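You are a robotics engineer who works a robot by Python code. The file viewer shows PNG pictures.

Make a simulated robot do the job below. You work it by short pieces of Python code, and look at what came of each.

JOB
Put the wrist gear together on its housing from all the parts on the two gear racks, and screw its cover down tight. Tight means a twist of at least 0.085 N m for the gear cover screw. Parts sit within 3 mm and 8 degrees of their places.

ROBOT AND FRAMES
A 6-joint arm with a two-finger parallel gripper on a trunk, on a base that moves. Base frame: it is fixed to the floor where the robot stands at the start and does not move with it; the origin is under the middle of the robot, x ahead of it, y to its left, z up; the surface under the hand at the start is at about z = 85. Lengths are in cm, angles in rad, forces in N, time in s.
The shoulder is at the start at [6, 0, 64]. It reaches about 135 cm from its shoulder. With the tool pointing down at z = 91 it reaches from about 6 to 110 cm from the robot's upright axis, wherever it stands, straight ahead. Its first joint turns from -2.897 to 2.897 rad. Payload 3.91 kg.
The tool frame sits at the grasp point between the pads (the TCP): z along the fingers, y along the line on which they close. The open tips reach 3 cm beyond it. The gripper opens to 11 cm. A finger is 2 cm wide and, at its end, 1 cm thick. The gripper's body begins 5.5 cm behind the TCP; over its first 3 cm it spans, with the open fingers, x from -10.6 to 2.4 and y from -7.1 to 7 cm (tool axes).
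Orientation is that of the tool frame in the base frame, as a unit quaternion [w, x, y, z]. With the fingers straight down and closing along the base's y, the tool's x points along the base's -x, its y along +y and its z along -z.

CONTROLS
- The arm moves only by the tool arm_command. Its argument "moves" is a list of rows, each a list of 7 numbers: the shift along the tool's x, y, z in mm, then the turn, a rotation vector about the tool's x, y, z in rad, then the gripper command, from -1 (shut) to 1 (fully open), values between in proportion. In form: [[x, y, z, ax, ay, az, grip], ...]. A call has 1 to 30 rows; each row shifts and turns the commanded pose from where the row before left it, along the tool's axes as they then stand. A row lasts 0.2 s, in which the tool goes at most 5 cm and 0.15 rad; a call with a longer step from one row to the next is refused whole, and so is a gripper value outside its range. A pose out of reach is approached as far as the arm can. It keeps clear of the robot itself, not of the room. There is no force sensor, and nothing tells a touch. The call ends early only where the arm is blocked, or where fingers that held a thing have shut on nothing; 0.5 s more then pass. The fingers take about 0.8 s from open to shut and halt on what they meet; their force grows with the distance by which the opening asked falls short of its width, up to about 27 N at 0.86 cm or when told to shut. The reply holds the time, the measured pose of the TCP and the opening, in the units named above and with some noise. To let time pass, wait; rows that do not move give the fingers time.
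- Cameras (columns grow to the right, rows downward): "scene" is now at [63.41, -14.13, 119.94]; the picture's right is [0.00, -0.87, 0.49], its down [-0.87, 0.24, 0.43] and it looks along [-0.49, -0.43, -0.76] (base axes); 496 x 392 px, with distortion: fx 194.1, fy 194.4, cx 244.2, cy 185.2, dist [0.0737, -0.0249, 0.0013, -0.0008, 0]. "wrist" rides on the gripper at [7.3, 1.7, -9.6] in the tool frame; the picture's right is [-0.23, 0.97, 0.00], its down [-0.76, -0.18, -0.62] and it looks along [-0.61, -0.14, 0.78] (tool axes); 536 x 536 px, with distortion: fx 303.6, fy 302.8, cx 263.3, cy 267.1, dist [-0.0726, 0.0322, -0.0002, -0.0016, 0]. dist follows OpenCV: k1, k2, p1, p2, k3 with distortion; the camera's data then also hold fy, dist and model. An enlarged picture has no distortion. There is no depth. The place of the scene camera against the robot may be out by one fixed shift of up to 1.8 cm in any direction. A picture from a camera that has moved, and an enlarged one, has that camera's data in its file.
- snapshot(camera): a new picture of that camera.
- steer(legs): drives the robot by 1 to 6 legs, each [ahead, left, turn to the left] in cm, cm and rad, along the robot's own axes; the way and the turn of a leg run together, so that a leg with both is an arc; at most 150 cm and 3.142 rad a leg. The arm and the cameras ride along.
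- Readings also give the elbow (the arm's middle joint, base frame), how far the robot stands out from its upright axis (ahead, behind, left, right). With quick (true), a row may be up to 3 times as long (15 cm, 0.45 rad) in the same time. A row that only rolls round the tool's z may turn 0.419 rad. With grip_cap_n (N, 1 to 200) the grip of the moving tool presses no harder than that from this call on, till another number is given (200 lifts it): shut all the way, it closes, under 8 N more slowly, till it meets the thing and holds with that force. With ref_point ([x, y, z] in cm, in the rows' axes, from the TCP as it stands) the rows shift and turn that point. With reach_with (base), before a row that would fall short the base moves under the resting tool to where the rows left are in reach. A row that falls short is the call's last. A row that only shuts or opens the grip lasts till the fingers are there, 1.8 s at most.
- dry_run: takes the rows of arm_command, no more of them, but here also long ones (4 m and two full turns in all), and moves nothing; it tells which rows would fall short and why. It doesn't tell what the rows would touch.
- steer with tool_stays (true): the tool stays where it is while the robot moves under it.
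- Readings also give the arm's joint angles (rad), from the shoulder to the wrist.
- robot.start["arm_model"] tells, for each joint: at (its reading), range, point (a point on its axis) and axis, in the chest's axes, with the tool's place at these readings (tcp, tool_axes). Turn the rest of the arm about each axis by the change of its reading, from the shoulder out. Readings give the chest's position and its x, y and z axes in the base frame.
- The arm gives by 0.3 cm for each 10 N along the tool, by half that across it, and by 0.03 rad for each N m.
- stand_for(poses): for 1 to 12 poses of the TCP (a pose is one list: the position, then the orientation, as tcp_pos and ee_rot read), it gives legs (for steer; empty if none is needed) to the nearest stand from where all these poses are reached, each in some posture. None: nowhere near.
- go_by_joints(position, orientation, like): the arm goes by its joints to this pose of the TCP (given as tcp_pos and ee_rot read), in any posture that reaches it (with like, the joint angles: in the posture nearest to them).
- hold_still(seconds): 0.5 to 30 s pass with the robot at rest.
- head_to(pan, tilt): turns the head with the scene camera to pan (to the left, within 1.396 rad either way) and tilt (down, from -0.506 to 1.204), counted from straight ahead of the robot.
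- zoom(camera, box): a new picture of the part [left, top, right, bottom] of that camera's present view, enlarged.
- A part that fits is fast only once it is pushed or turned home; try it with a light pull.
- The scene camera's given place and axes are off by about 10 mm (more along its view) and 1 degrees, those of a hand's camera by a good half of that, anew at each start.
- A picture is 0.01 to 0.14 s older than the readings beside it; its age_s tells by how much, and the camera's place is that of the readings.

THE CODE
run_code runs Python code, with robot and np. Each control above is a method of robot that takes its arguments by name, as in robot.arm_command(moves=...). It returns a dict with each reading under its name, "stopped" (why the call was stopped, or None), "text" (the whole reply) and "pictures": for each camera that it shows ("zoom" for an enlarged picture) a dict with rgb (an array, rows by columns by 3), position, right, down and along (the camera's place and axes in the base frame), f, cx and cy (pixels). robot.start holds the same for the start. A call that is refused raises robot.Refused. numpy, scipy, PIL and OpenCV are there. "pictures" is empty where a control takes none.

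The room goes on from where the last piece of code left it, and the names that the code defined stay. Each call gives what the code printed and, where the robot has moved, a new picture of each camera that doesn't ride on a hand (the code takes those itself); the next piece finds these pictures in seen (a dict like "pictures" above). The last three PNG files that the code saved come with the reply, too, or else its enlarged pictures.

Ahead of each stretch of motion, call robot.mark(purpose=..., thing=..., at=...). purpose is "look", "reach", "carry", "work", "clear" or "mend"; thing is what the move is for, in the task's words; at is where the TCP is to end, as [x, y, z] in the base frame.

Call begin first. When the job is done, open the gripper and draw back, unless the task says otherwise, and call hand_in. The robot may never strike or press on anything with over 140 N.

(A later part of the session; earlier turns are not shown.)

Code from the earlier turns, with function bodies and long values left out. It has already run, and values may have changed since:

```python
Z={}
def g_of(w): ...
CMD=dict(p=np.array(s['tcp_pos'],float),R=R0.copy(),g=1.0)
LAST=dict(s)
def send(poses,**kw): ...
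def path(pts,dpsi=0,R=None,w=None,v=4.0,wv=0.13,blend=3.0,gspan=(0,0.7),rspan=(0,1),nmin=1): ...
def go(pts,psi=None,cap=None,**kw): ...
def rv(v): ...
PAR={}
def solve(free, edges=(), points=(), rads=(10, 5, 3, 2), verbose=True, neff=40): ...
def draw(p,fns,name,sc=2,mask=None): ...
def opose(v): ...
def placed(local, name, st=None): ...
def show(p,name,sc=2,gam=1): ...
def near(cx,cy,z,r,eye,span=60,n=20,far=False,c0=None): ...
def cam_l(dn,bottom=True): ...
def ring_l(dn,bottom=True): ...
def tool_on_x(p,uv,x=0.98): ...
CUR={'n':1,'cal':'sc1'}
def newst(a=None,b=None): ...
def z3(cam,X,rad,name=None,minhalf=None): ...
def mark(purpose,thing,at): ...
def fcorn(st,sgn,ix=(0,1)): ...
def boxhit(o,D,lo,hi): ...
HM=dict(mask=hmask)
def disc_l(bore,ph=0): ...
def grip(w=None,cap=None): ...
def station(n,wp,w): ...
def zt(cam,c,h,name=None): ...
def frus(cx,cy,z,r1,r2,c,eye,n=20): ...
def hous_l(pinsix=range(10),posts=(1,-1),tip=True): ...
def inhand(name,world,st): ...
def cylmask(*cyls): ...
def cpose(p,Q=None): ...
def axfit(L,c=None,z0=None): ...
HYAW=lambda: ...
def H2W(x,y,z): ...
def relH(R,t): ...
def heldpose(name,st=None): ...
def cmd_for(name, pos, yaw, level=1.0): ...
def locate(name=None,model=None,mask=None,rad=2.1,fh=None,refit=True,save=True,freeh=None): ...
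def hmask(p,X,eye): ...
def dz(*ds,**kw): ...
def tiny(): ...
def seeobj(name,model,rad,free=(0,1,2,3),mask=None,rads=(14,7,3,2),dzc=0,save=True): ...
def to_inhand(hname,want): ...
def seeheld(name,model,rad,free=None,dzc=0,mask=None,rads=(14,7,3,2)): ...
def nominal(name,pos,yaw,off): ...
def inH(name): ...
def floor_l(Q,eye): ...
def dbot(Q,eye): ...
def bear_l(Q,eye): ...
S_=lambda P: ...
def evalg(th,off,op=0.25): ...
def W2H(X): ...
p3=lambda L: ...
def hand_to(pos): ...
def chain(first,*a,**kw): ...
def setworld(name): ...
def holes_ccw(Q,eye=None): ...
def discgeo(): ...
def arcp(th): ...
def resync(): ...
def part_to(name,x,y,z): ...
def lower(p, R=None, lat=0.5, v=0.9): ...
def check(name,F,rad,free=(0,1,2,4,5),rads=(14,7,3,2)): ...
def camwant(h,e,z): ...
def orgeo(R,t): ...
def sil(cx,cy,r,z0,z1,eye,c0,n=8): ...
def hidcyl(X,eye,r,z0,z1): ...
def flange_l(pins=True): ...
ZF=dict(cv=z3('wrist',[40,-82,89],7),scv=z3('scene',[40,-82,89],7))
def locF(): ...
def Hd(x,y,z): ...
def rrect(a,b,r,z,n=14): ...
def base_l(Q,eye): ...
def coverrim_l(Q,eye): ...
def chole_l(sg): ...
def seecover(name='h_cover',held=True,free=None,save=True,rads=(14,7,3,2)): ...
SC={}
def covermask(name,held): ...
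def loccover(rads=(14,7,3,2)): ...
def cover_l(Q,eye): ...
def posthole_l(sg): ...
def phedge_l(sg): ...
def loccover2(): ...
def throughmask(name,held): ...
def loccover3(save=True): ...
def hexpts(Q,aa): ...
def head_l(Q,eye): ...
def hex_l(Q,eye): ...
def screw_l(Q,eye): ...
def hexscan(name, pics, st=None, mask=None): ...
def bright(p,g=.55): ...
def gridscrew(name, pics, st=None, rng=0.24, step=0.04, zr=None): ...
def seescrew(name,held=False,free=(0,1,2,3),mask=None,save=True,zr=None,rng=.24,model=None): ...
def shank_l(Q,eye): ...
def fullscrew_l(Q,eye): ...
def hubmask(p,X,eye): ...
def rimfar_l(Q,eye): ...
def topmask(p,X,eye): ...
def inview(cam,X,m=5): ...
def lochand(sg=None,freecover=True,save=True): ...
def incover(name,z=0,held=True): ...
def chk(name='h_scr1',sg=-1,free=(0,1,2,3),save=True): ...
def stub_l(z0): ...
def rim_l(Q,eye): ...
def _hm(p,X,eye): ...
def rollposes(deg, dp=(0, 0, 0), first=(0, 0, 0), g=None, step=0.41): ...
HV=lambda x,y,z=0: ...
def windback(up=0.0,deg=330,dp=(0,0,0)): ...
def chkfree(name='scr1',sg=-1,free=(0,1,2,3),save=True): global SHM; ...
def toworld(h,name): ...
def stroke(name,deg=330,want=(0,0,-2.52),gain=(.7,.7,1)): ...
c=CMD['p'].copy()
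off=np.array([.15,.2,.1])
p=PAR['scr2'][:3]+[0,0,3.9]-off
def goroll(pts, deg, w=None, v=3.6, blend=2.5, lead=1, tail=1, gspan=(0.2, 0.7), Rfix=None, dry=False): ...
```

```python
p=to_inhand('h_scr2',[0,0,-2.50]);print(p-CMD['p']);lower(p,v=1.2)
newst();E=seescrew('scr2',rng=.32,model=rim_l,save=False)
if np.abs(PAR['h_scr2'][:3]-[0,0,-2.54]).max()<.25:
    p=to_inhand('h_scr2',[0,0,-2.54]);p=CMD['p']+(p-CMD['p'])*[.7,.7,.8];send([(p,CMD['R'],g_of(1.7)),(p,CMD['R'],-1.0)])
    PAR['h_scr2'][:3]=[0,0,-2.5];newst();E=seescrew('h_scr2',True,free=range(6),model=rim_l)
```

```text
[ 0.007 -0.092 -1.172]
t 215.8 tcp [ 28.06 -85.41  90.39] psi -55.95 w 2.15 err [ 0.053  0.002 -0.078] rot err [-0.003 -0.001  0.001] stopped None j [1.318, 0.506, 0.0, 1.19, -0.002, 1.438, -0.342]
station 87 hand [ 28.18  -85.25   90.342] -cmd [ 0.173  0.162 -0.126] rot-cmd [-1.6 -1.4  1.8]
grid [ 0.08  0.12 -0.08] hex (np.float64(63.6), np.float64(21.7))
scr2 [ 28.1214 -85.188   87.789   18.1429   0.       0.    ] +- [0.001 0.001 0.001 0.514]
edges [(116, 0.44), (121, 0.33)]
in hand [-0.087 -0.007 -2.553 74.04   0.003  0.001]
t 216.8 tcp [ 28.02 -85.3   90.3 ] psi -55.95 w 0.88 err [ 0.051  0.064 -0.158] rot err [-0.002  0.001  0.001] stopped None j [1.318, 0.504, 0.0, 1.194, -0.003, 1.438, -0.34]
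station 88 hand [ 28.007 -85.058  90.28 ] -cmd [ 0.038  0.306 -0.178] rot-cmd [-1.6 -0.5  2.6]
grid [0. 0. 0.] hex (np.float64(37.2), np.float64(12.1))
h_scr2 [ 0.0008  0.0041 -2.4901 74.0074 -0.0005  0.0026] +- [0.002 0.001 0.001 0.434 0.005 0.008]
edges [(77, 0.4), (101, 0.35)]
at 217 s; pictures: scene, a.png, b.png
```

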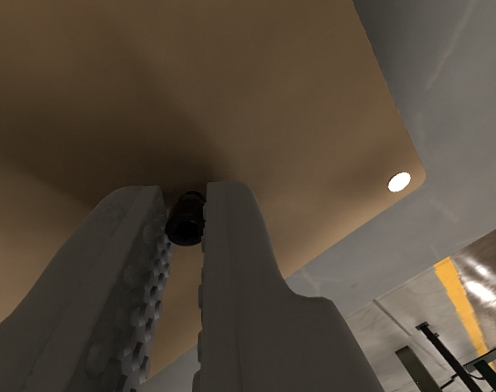

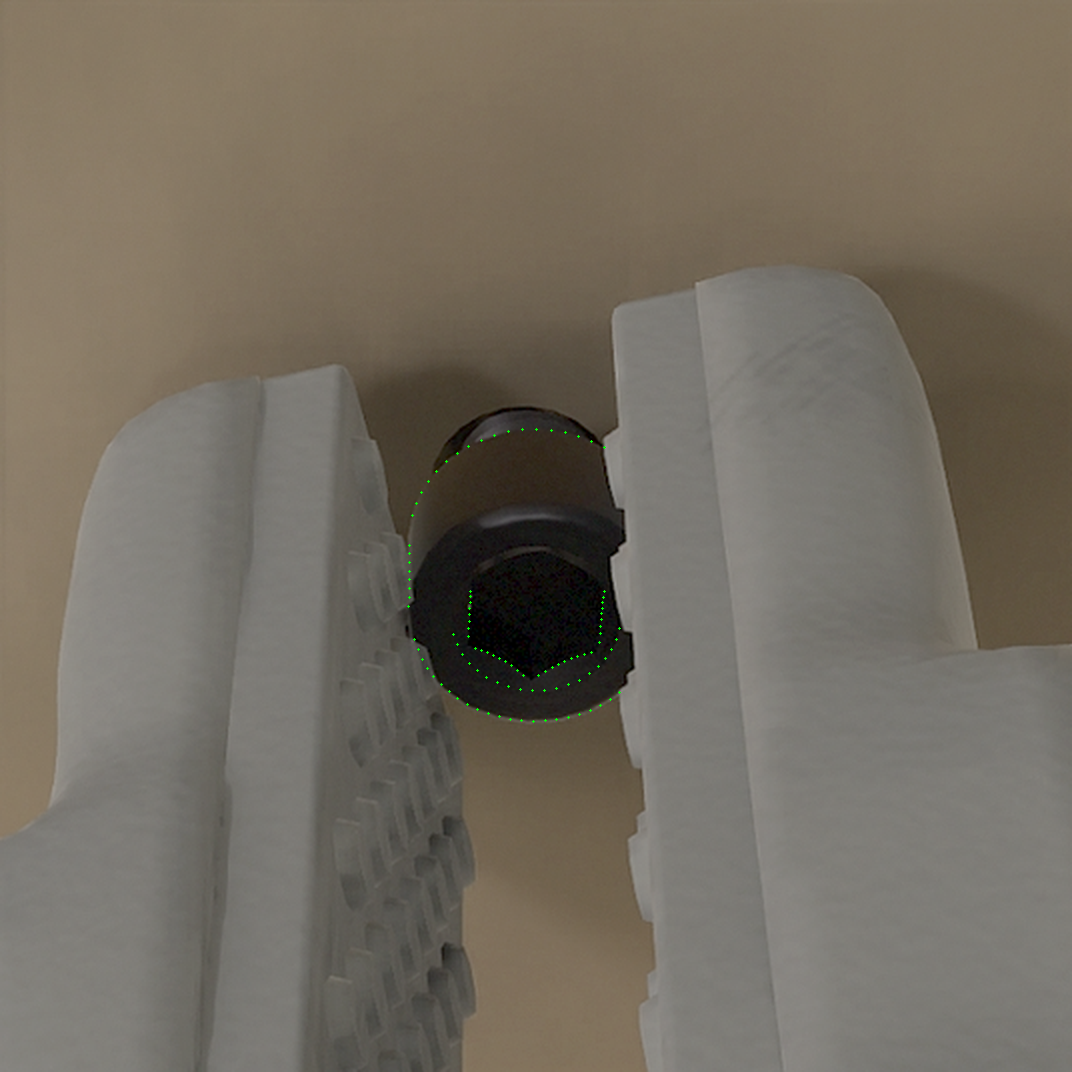

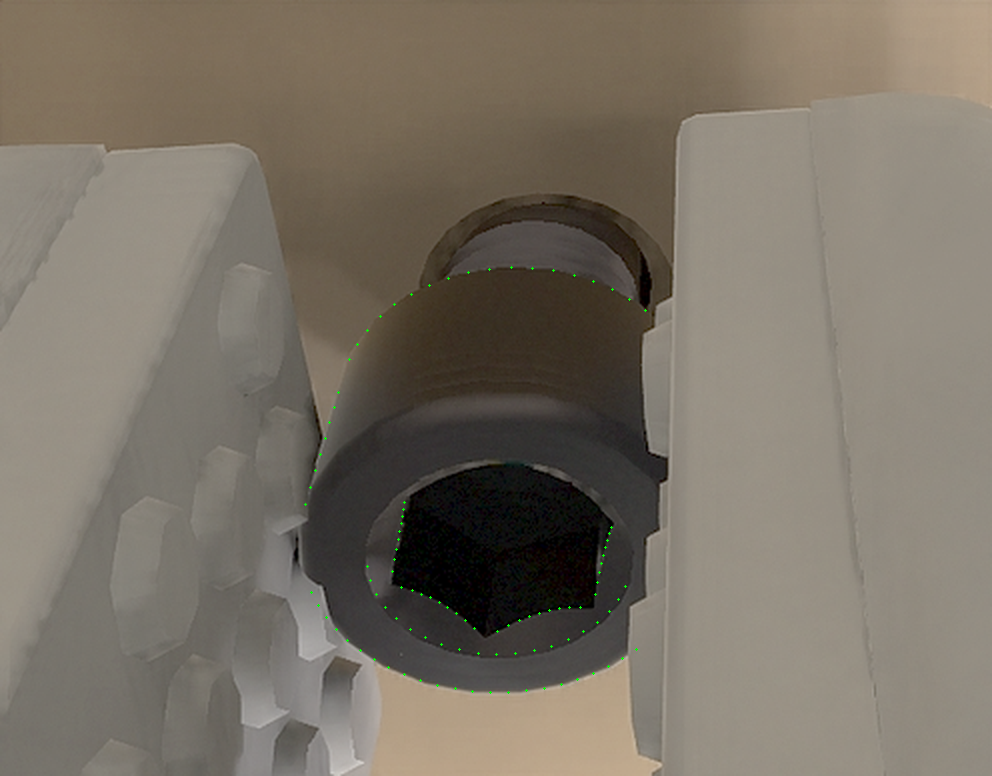

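```python
SC['sock']=E[1][0]
c=CMD['p'].copy();off=np.array([.15,.28,.15]);p=H2W(6.41,0,4.15)+[0,0,2.49]-off
mark('carry','second cover screw',p-[0,0,1.55])
zt_=101.0
goroll([[c[0],c[1],zt_-2],[p[0],p[1],zt_+.3],p],-176,blend=3.5,lead=3,tail=1)
newst();PAR['h_scr2'][4:]=0
def seefull(name):
    n=CUR['n'];c_=heldpose(name)[1];a=z3('wrist',c_-[0,0,1.1],1.3);b=z3('scene',c_-[0,0,1.1],1.5);b2=z3('scene',c_-[0,0,.5],1.3)
    G=placed(fullscrew_l,name,n);solve([name],[(a,G,HM),(b,G,HM),(b2,G,HM)],rads=(8,5,3,2))
    draw(bright(a),[G],'a.png',mask=hmask);draw(bright(b),[G],'b.png',mask=hmask)
seefull('h_scr2')
SHM=cylmask(('h_scr2',True,0,.33,-1.85,-.6),('h_scr2',True,0,.53,-.6,0))
Ec,Eb,Ef=lochand(1);print('screw',relH(*heldpose('h_scr2')),incover('h_scr2'),incover('h_scr2',-1.9))
```

```text
t 222.5 tcp [ 43.17 -41.56  97.6 ] psi 120.16 w 0.88 err [ 0.119  0.177 -0.024] rot err [0.003 0.    0.003] stopped None j [0.845, -0.063, 0.0, 1.812, 0.002, 1.393, -2.941]
station 89 hand [ 43.204 -41.463  97.716] -cmd [0.153 0.274 0.091] rot-cmd [ 3.1 -3.5  3.2]
h_scr2 [-0.0006  0.0045 -2.4869 73.8694 -0.0014 -0.0003] +- [0.001 0.001 0.001 0.437 0.001 0.001]
edges [(123, 0.24), (73, 0.11), (83, 0.24)]
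hand [ 43.13  -41.454  97.697] -cmd [0.078 0.283 0.073] rot-cmd [ 3.3 -1.9  2.8] in housing [ 6.398  0.071  6.563 42.385  1.6   -2.311]
cover in housing [-0.024 -0.051  1.516  0.309 -2.096  0.185]
screw [  6.4     0.078   4.076 116.254   0.81   -3.453] [6.424 0.089 2.561] [6.431 0.094 0.661]
at 222 s; pictures: scene, a.png, b.png, c.png
```

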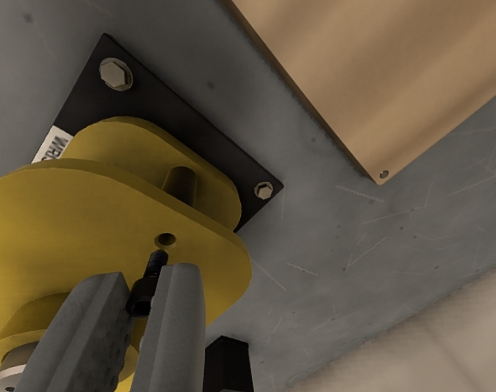

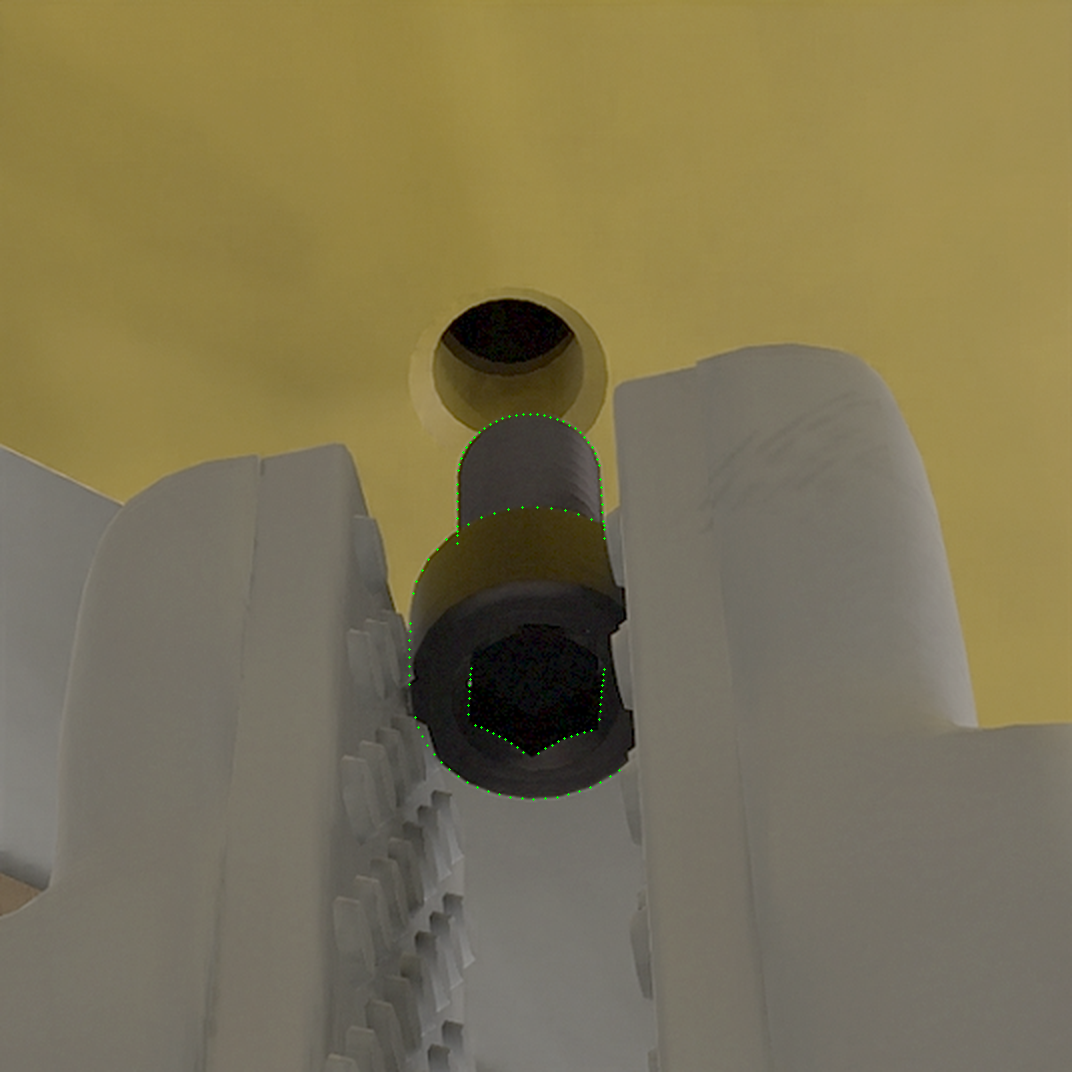

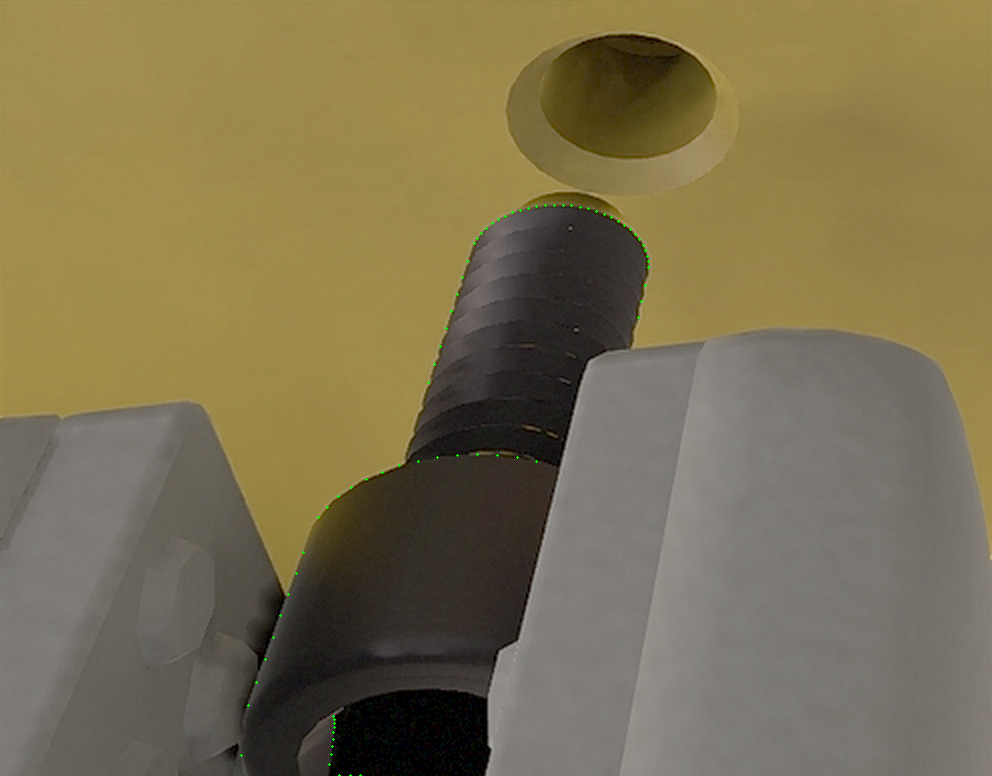

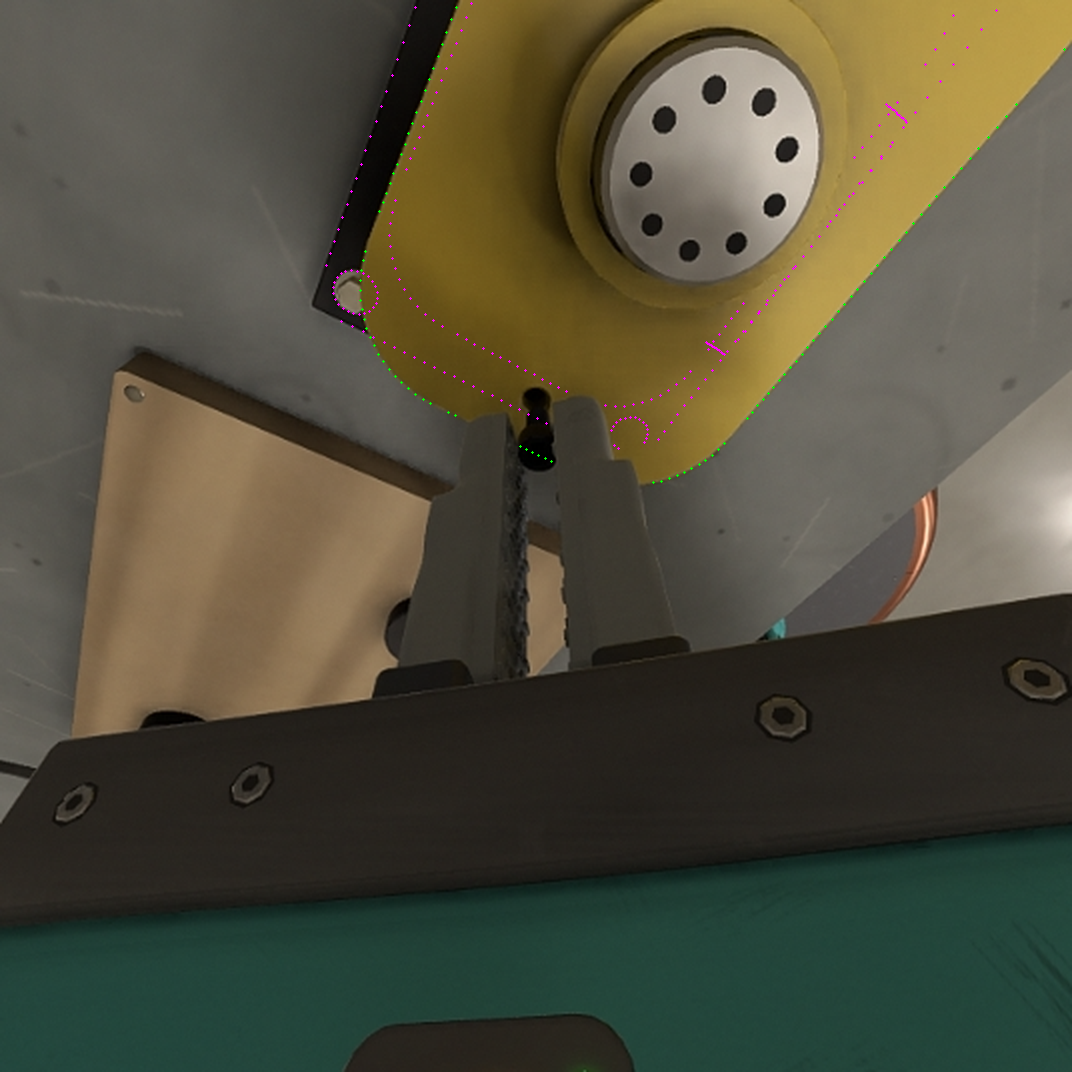

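```python
Rc,tc=opose(PAR['cover']);p=CMD['p']+tc+Rc@[6.42,0.0,1.2]-heldpose('h_scr2')[1];print(p-CMD['p'])
lower(p,v=.7,lat=.3);r=chk('h_scr2',1)
```

```text
[ 0.089 -0.023 -1.361]
t 223.5 tcp [ 43.25 -41.72  96.23] psi 120.00 w 0.88 err [ 0.11   0.04  -0.033] rot err [ 0.003  0.    -0.   ] stopped None j [0.845, -0.059, 0.0, 1.833, 0.002, 1.368, -2.939]
station 90 hand [ 43.17  -41.588  96.351] -cmd [0.03  0.173 0.087] rot-cmd [ 0.9 -3.1  0.4]
grid [ 0.    0.   -0.04] hex (np.float64(39.3), np.float64(14.9))
h_scr2 [ 0.0116  0.0096 -2.5149 74.2744 -0.0014 -0.0003] +- [0.001 0.001 0.001 0.381]
edges [(81, 0.37), (54, 0.4)]
hand [ 43.182 -41.487  96.32 ] -cmd [0.042 0.273 0.057] rot-cmd [ 4.8 -4.   0.6] in housing [ 6.377  0.012  5.186 42.257 -0.07  -4.177]
cover in housing [-0.033 -0.014  1.516  0.194 -2.096  0.185]
screw [  6.39    0.027   2.671 116.531  -0.862  -5.317] [6.422 0.016 1.156]
at 224 s; pictures: scene, a.png, b.png
```

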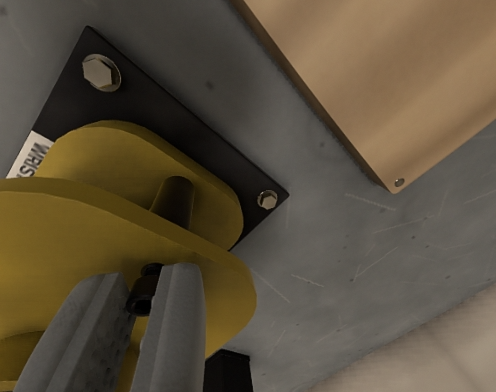

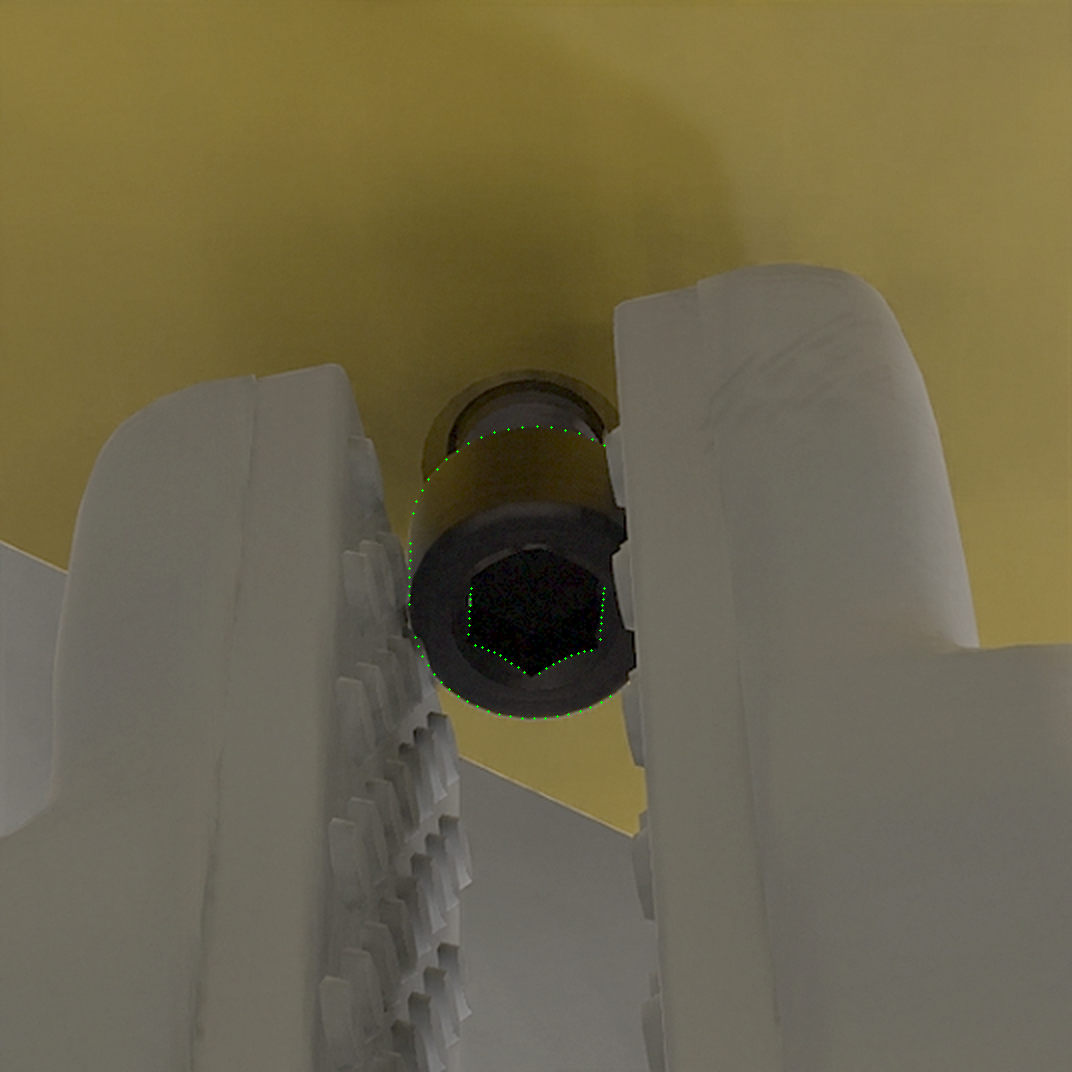

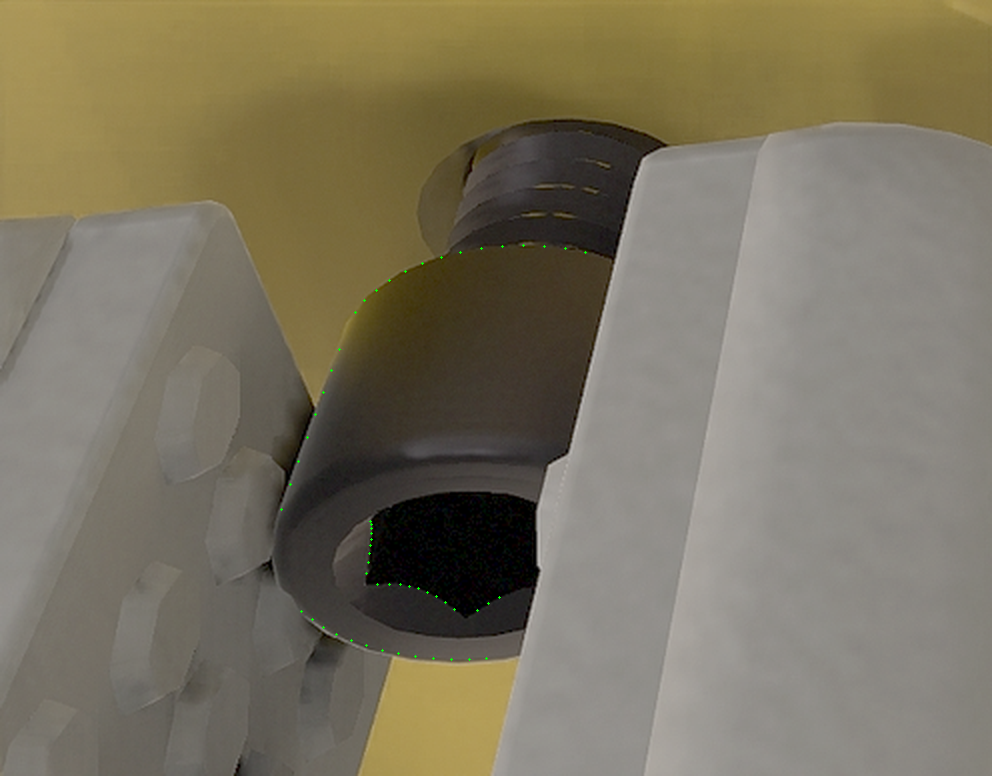

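```python
mark('work','second cover screw',CMD['p']-[0,0,.5])
d=np.array([.02,-.02,-.22])
send([(CMD['p']+d,CMD['R'],-1.0)]+rollposes(337,dp=(0,0,-.07),first=d))
r=chk('h_scr2',1)
```

```text
t 227.6 tcp [ 43.22 -41.68  96.12] psi 143.28 w 0.88 err [0.06  0.1   0.147] rot err [ 0.003 -0.002  0.005] stopped None j [0.843, -0.059, 0.0, 1.834, 0.0, 1.367, 2.937]
station 91 hand [ 43.164 -41.557  96.164] -cmd [0.004 0.223 0.191] rot-cmd [2.3 0.  6.9]
grid [0. 0. 0.] hex (np.float64(46.2), np.float64(14.5))
h_scr2 [ 0.0056  0.0088 -2.5093 78.3751 -0.0014 -0.0003] +- [0.001 0.001 0.001 0.422]
edges [(82, 0.42), (44, 0.36)]
hand [ 43.217 -41.475  96.197] -cmd [0.057 0.305 0.224] rot-cmd [ 4.3 -1.2  7.1] in housing [ 6.396 -0.019  5.063 65.629  2.545 -3.109]
cover in housing [-0.034 -0.04   1.516  0.121 -2.096  0.185]
screw [  6.398  -0.004   2.553 144.004   2.27   -4.47 ] [6.432 0.021 1.038]
at 228 s; pictures: scene, a.png, b.png
```

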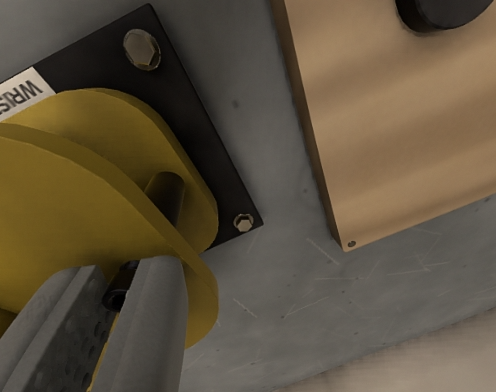

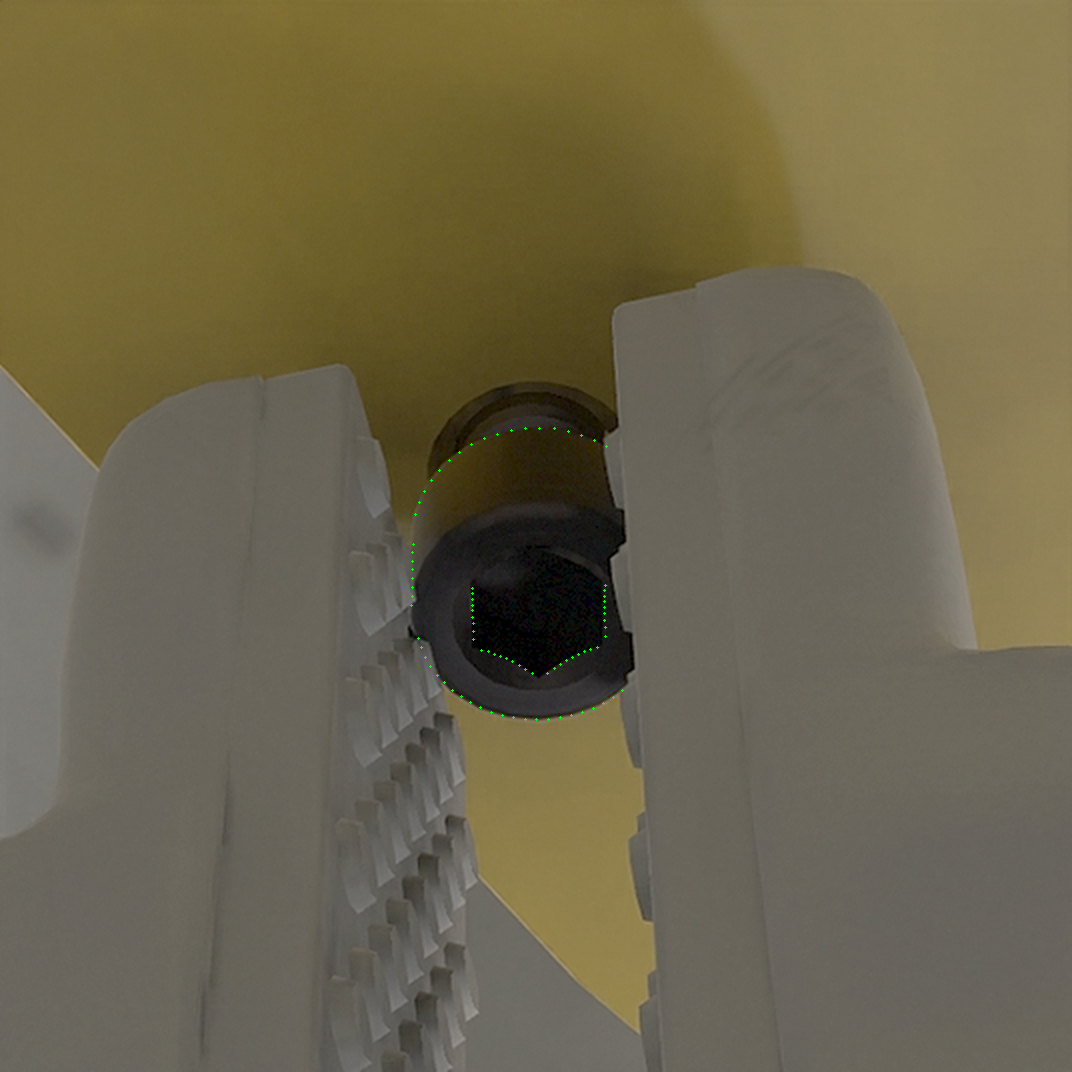

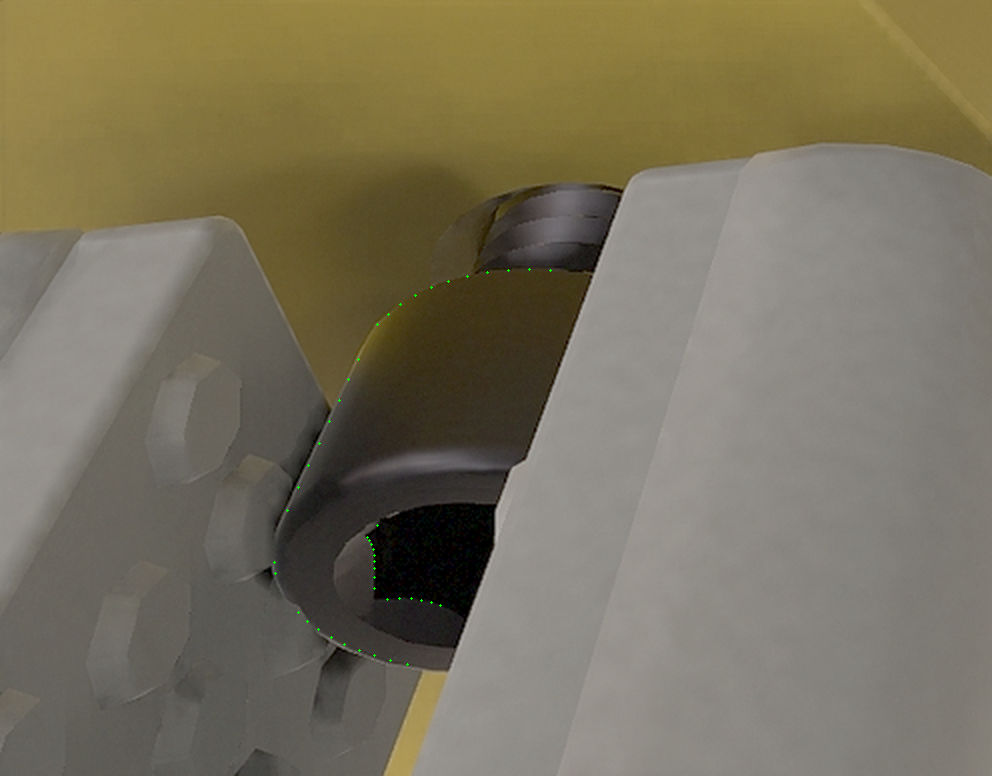

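```python
toworld('h_scr2','scr2');up=.06
for i in range(4):
    windback(up,337);up=0
    if LAST['stopped']: break
    z0=PAR['scr2'][2];r=chkfree('scr2',1,free=range(6));PAR['scr2'][4:]=0
    if abs(PAR['scr2'][2]-z0)>.04: print('height off');break
    stroke('scr2',337,gain=(.5,.5,1))
    if LAST['stopped']: break
else:
    grip(1.8);r=chkfree('scr2',1,free=range(6))
show(CUR['wrist'],'c.png')
```

```text
t 232.0 tcp [ 43.13 -41.67  96.21] psi 120.00 w 1.78 err [-0.03   0.11   0.177] rot err [ 0.001 -0.006 -0.   ] stopped None j [0.845, -0.061, 0.0, 1.836, 0.002, 1.361, -2.939]
station 92 hand [ 43.05  -41.504  96.149] -cmd [-0.11   0.276  0.116] rot-cmd [-0.9 -7.1  0.3]
hand [ 43.092 -41.481  96.182] -cmd [-0.068  0.299  0.149] rot-cmd [ 2.2 -8.3  0.1] in housing [ 6.363  0.102  5.048 42.231 -4.836 -2.491]
cover in housing [-0.032  0.     1.516  0.207 -2.096  0.185]
grid [-0.04  0.    0.  ] hex (np.float64(56.0), np.float64(21.4))
scr2 [  43.1416  -41.451    93.6876 -137.8788   -0.0115   -0.0034] +- [0.001 0.001 0.001 0.479 0.004 0.003]
edges [(112, 0.2), (124, 0.29)]
in hand [  0.005  -0.045  -2.495 102.112   0.008   0.01 ]
scr2 in housing [  6.403   0.059   2.553 144.343  -5.809  10.559]
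in cover [6.436 0.034 1.038]
t 236.3 tcp [ 43.25 -41.72  96.11] psi 143.06 w 0.86 err [0.09 0.06 0.17] rot err [0.005 0.004 0.001] stopped None j [0.843, -0.058, 0.0, 1.834, 0.0, 1.37, 2.943]
t 240.6 tcp [ 43.16 -41.71  95.95] psi 119.90 w 1.79 err [0.   0.07 0.01] rot err [ 0.001 -0.006 -0.002] stopped None j [0.845, -0.059, 0.0, 1.84, 0.003, 1.36, -2.939]
station 93 hand [ 43.221 -41.595  95.966] -cmd [0.061 0.185 0.026] rot-cmd [ 1.  -5.8 -0.3]
hand [ 43.152 -41.513  95.984] -cmd [-0.008  0.268  0.045] rot-cmd [ 4.6 -6.4  1.4] in housing [ 6.345  0.036  4.85  42.302 -2.466 -4.478]
cover in housing [-0.039 -0.038  1.516  0.413 -2.096  0.185]
grid [0.04 0.   0.  ] hex (np.float64(54.0), np.float64(21.8))
scr2 [  43.1663  -41.4597   93.5929 -116.3652   -0.0129   -0.0024] +- [0.001 0.002 0.001 0.495 0.004 0.004]
edges [(109, 0.31), (124, 0.4)]
in hand [  0.035  -0.028  -2.392 123.554   0.009   0.014]
scr2 in housing [  6.4     0.033   2.459 165.855  -5.092  12.083]
in cover [6.439 0.023 0.944]
t 245.0 tcp [ 43.16 -41.66  95.9 ] psi 142.80 w 0.86 err [-0.003  0.099 -0.075] rot err [ 0.002  0.001 -0.003] stopped None j [0.841, -0.058, 0.0, 1.838, -0.002, 1.363, 2.95]
t 249.3 tcp [ 43.13 -41.66  95.87] psi 120.00 w 1.77 err [-0.033  0.099 -0.105] rot err [ 0.002 -0.004 -0.   ] stopped None j [0.843, -0.059, 0.0, 1.838, 0.002, 1.36, -2.939]
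station 94 hand [ 43.221 -41.509  96.012] -cmd [0.058 0.25  0.038] rot-cmd [ 0.3 -4.8  2.6]
hand [ 43.23  -41.494  96.022] -cmd [0.067 0.265 0.048] rot-cmd [ 3.8 -5.5  3.1] in housing [ 6.38  -0.036  4.888 42.402 -1.775 -3.529]
cover in housing [-0.042 -0.015  1.516  0.486 -2.096  0.185]
grid [0. 0. 0.] hex (np.float64(53.4), np.float64(20.4))
scr2 [ 43.1537 -41.4572  93.5036 -91.0532  -0.0088   0.0037] +- [0.001 0.001 0.001 0.449 0.004 0.003]
edges [(109, 0.22), (121, 0.29)]
in hand [  0.067   0.057  -2.519 148.771   0.011   0.007]
scr2 in housing [   6.4      0.046    2.369 -168.829    1.737    9.416]
in cover [6.442 0.005 0.854]
t 254.0 tcp [ 43.11 -41.68  95.83] psi 142.66 w 0.82 err [-0.011  0.064 -0.052] rot err [-0.002  0.    -0.006] stopped None j [0.841, -0.059, 0.0, 1.838, -0.003, 1.36, 2.951]
t 258.3 tcp [ 43.23 -41.72  95.83] psi 119.90 w 1.85 err [ 0.109  0.024 -0.052] rot err [ 0.001 -0.003 -0.002] stopped None j [0.845, -0.059, 0.0, 1.84, 0.002, 1.358, -2.937]
station 95 hand [ 43.213 -41.42   95.732] -cmd [ 0.091  0.325 -0.151] rot-cmd [-1.7 -3.5 -0.8]
hand [ 43.149 -41.491  95.88 ] -cmd [ 0.028  0.253 -0.002] rot-cmd [ 1.1 -5.3  0.1] in housing [ 6.366  0.044  4.746 42.228 -2.19  -0.838]
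cover in housing [-0.007 -0.019  1.516  0.1   -2.096  0.185]
grid [0.   0.04 0.  ] hex (np.float64(57.5), np.float64(21.4))
scr2 [ 43.1614 -41.4327  93.4025 -67.367   -0.0138  -0.0014] +- [0.001 0.001 0.001 0.477 0.004 0.004]
edges [(111, 0.28), (122, 0.34)]
in hand [  0.046  -0.034  -2.477 172.631   0.008   0.012]
scr2 in housing [   6.426    0.044    2.268 -145.142   -4.279   13.151]
in cover [6.432 0.05  0.753]
t 262.8 tcp [ 43.18 -41.61  95.69] psi 142.66 w 0.89 err [ 0.055  0.106 -0.141] rot err [-0.001  0.006 -0.006] stopped None j [0.841, -0.058, 0.0, 1.841, -0.005, 1.361, 2.955]
t 263.3 tcp [ 43.34 -41.6   95.81] psi 143.02 w 1.78 err [ 0.215  0.116 -0.021] rot err [-0.002  0.     0.   ] stopped None j [0.84, -0.059, 0.0, 1.841, -0.003, 1.356, 2.95]
station 96 hand [ 43.275 -41.401  95.853] -cmd [0.15  0.315 0.022] rot-cmd [-4.7 -2.  -0.2]
hand [ 43.305 -41.344  95.814] -cmd [ 0.181  0.372 -0.017] rot-cmd [-3.3 -2.4 -1.5] in housing [ 6.543 -0.078  4.679 65.14  -0.245  4.081]
cover in housing [-0.023 -0.049  1.516 -0.147 -2.096  0.185]
grid [0.04 0.   0.  ] hex (np.float64(61.0), np.float64(21.7))
scr2 [ 43.1906 -41.4522  93.3039 -46.0874  -0.0126  -0.0063] +- [0.001 0.001 0.001 0.486 0.004 0.004]
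edges [(122, 0.33), (118, 0.38)]
in hand [  0.031   0.146  -2.51  170.995   0.003   0.011]
scr2 in housing [   6.413    0.011    2.17  -123.863   -8.794   11.001]
in cover [6.436 0.076 0.655]
at 263 s; pictures: scene, a.png, b.png, c.png
```

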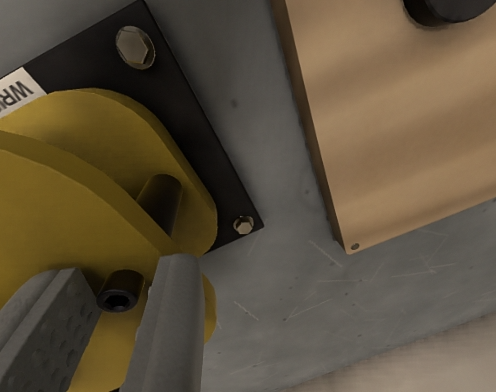

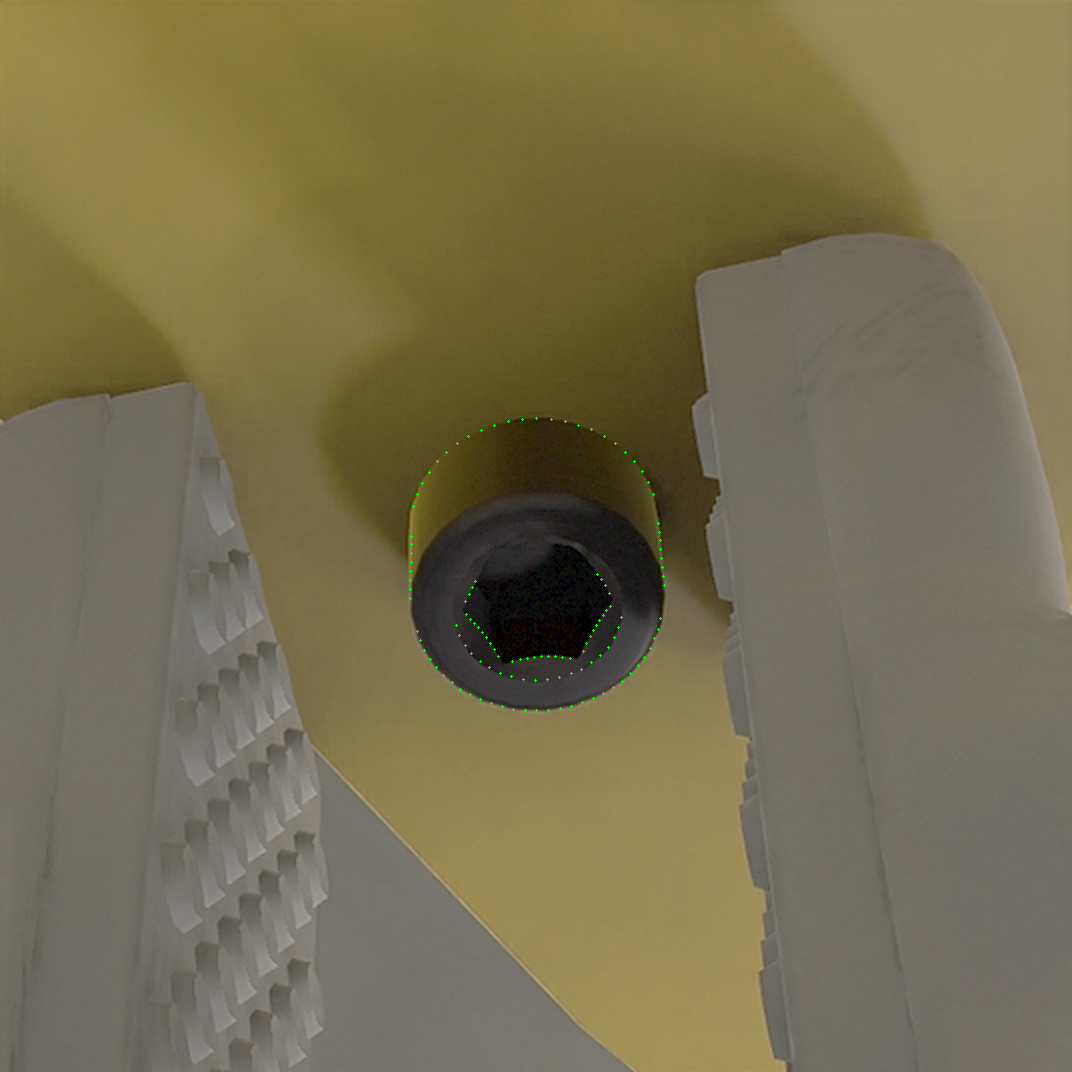

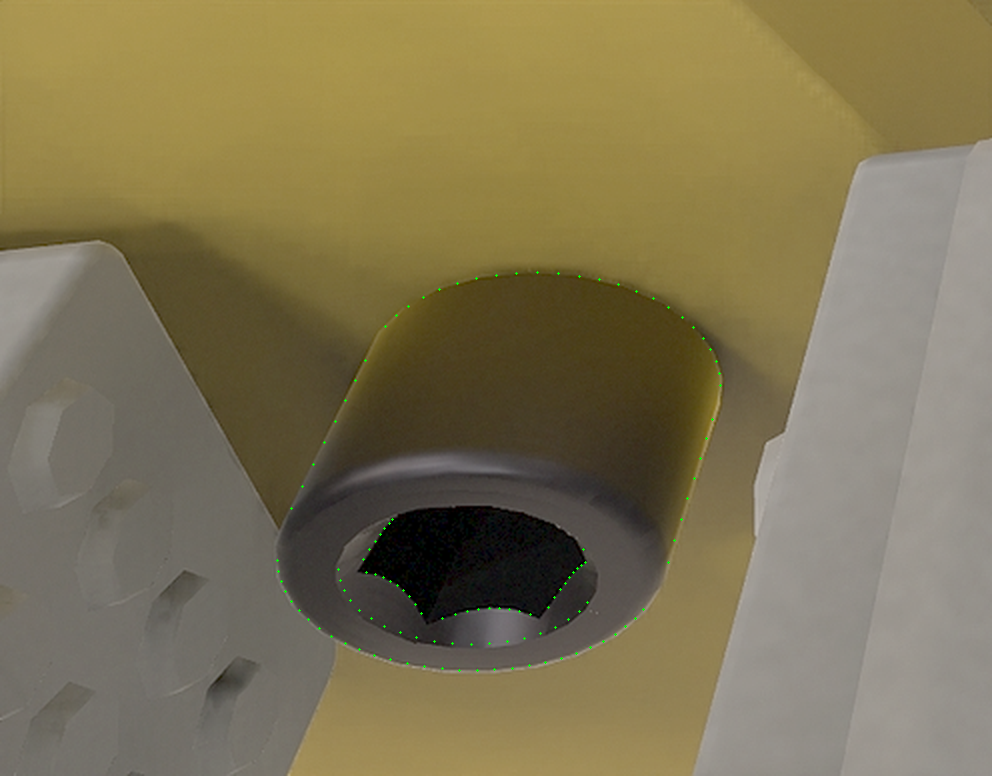

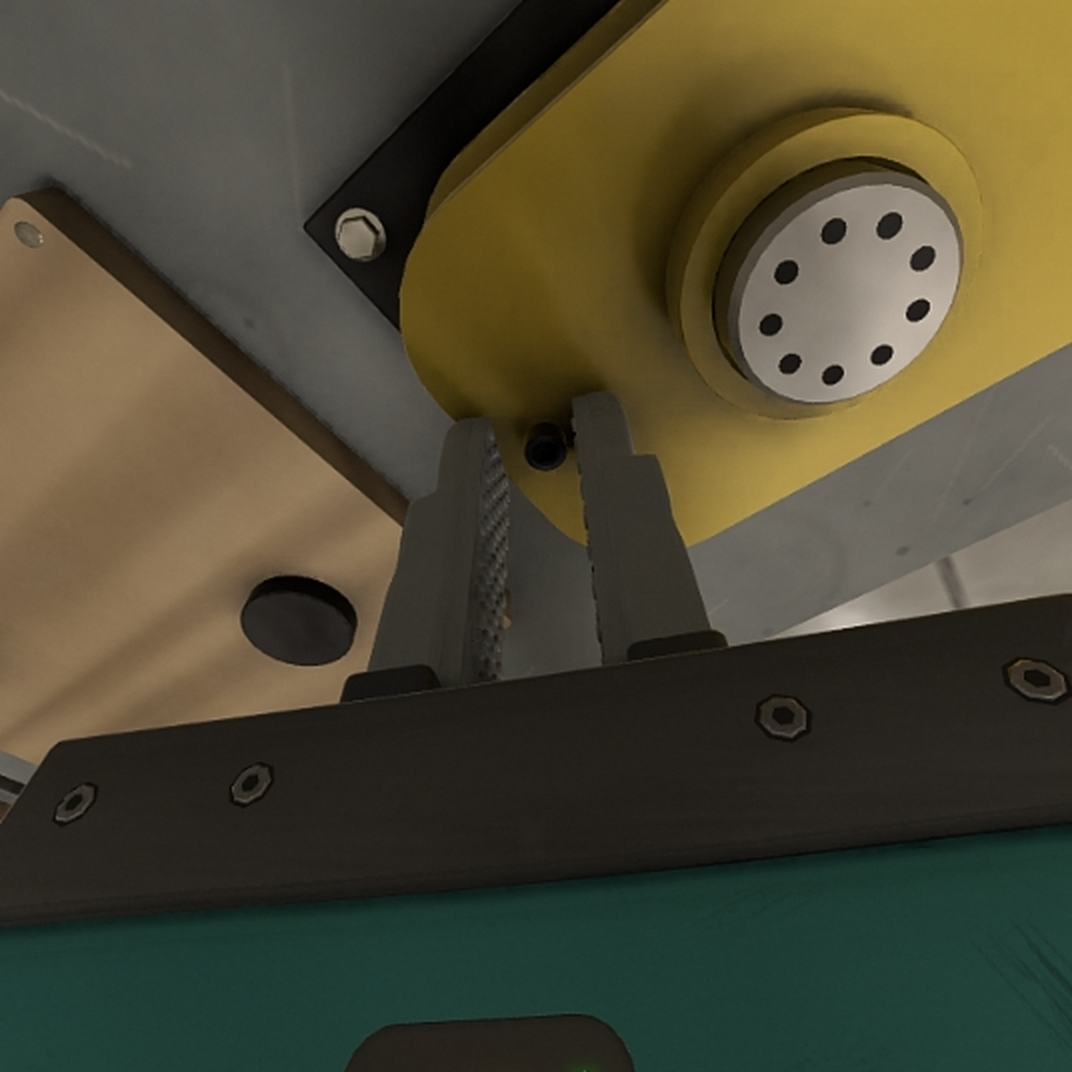

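```python
SCR2=PAR['scr2'].copy()
show(Z['drv'],'a.png',gam=.7);show(ZF['key'],'b.png',gam=.7);show(SC['key77'],'c.png',gam=.6)
```

```text
at 263 s; pictures: a.png, b.png, c.png
```

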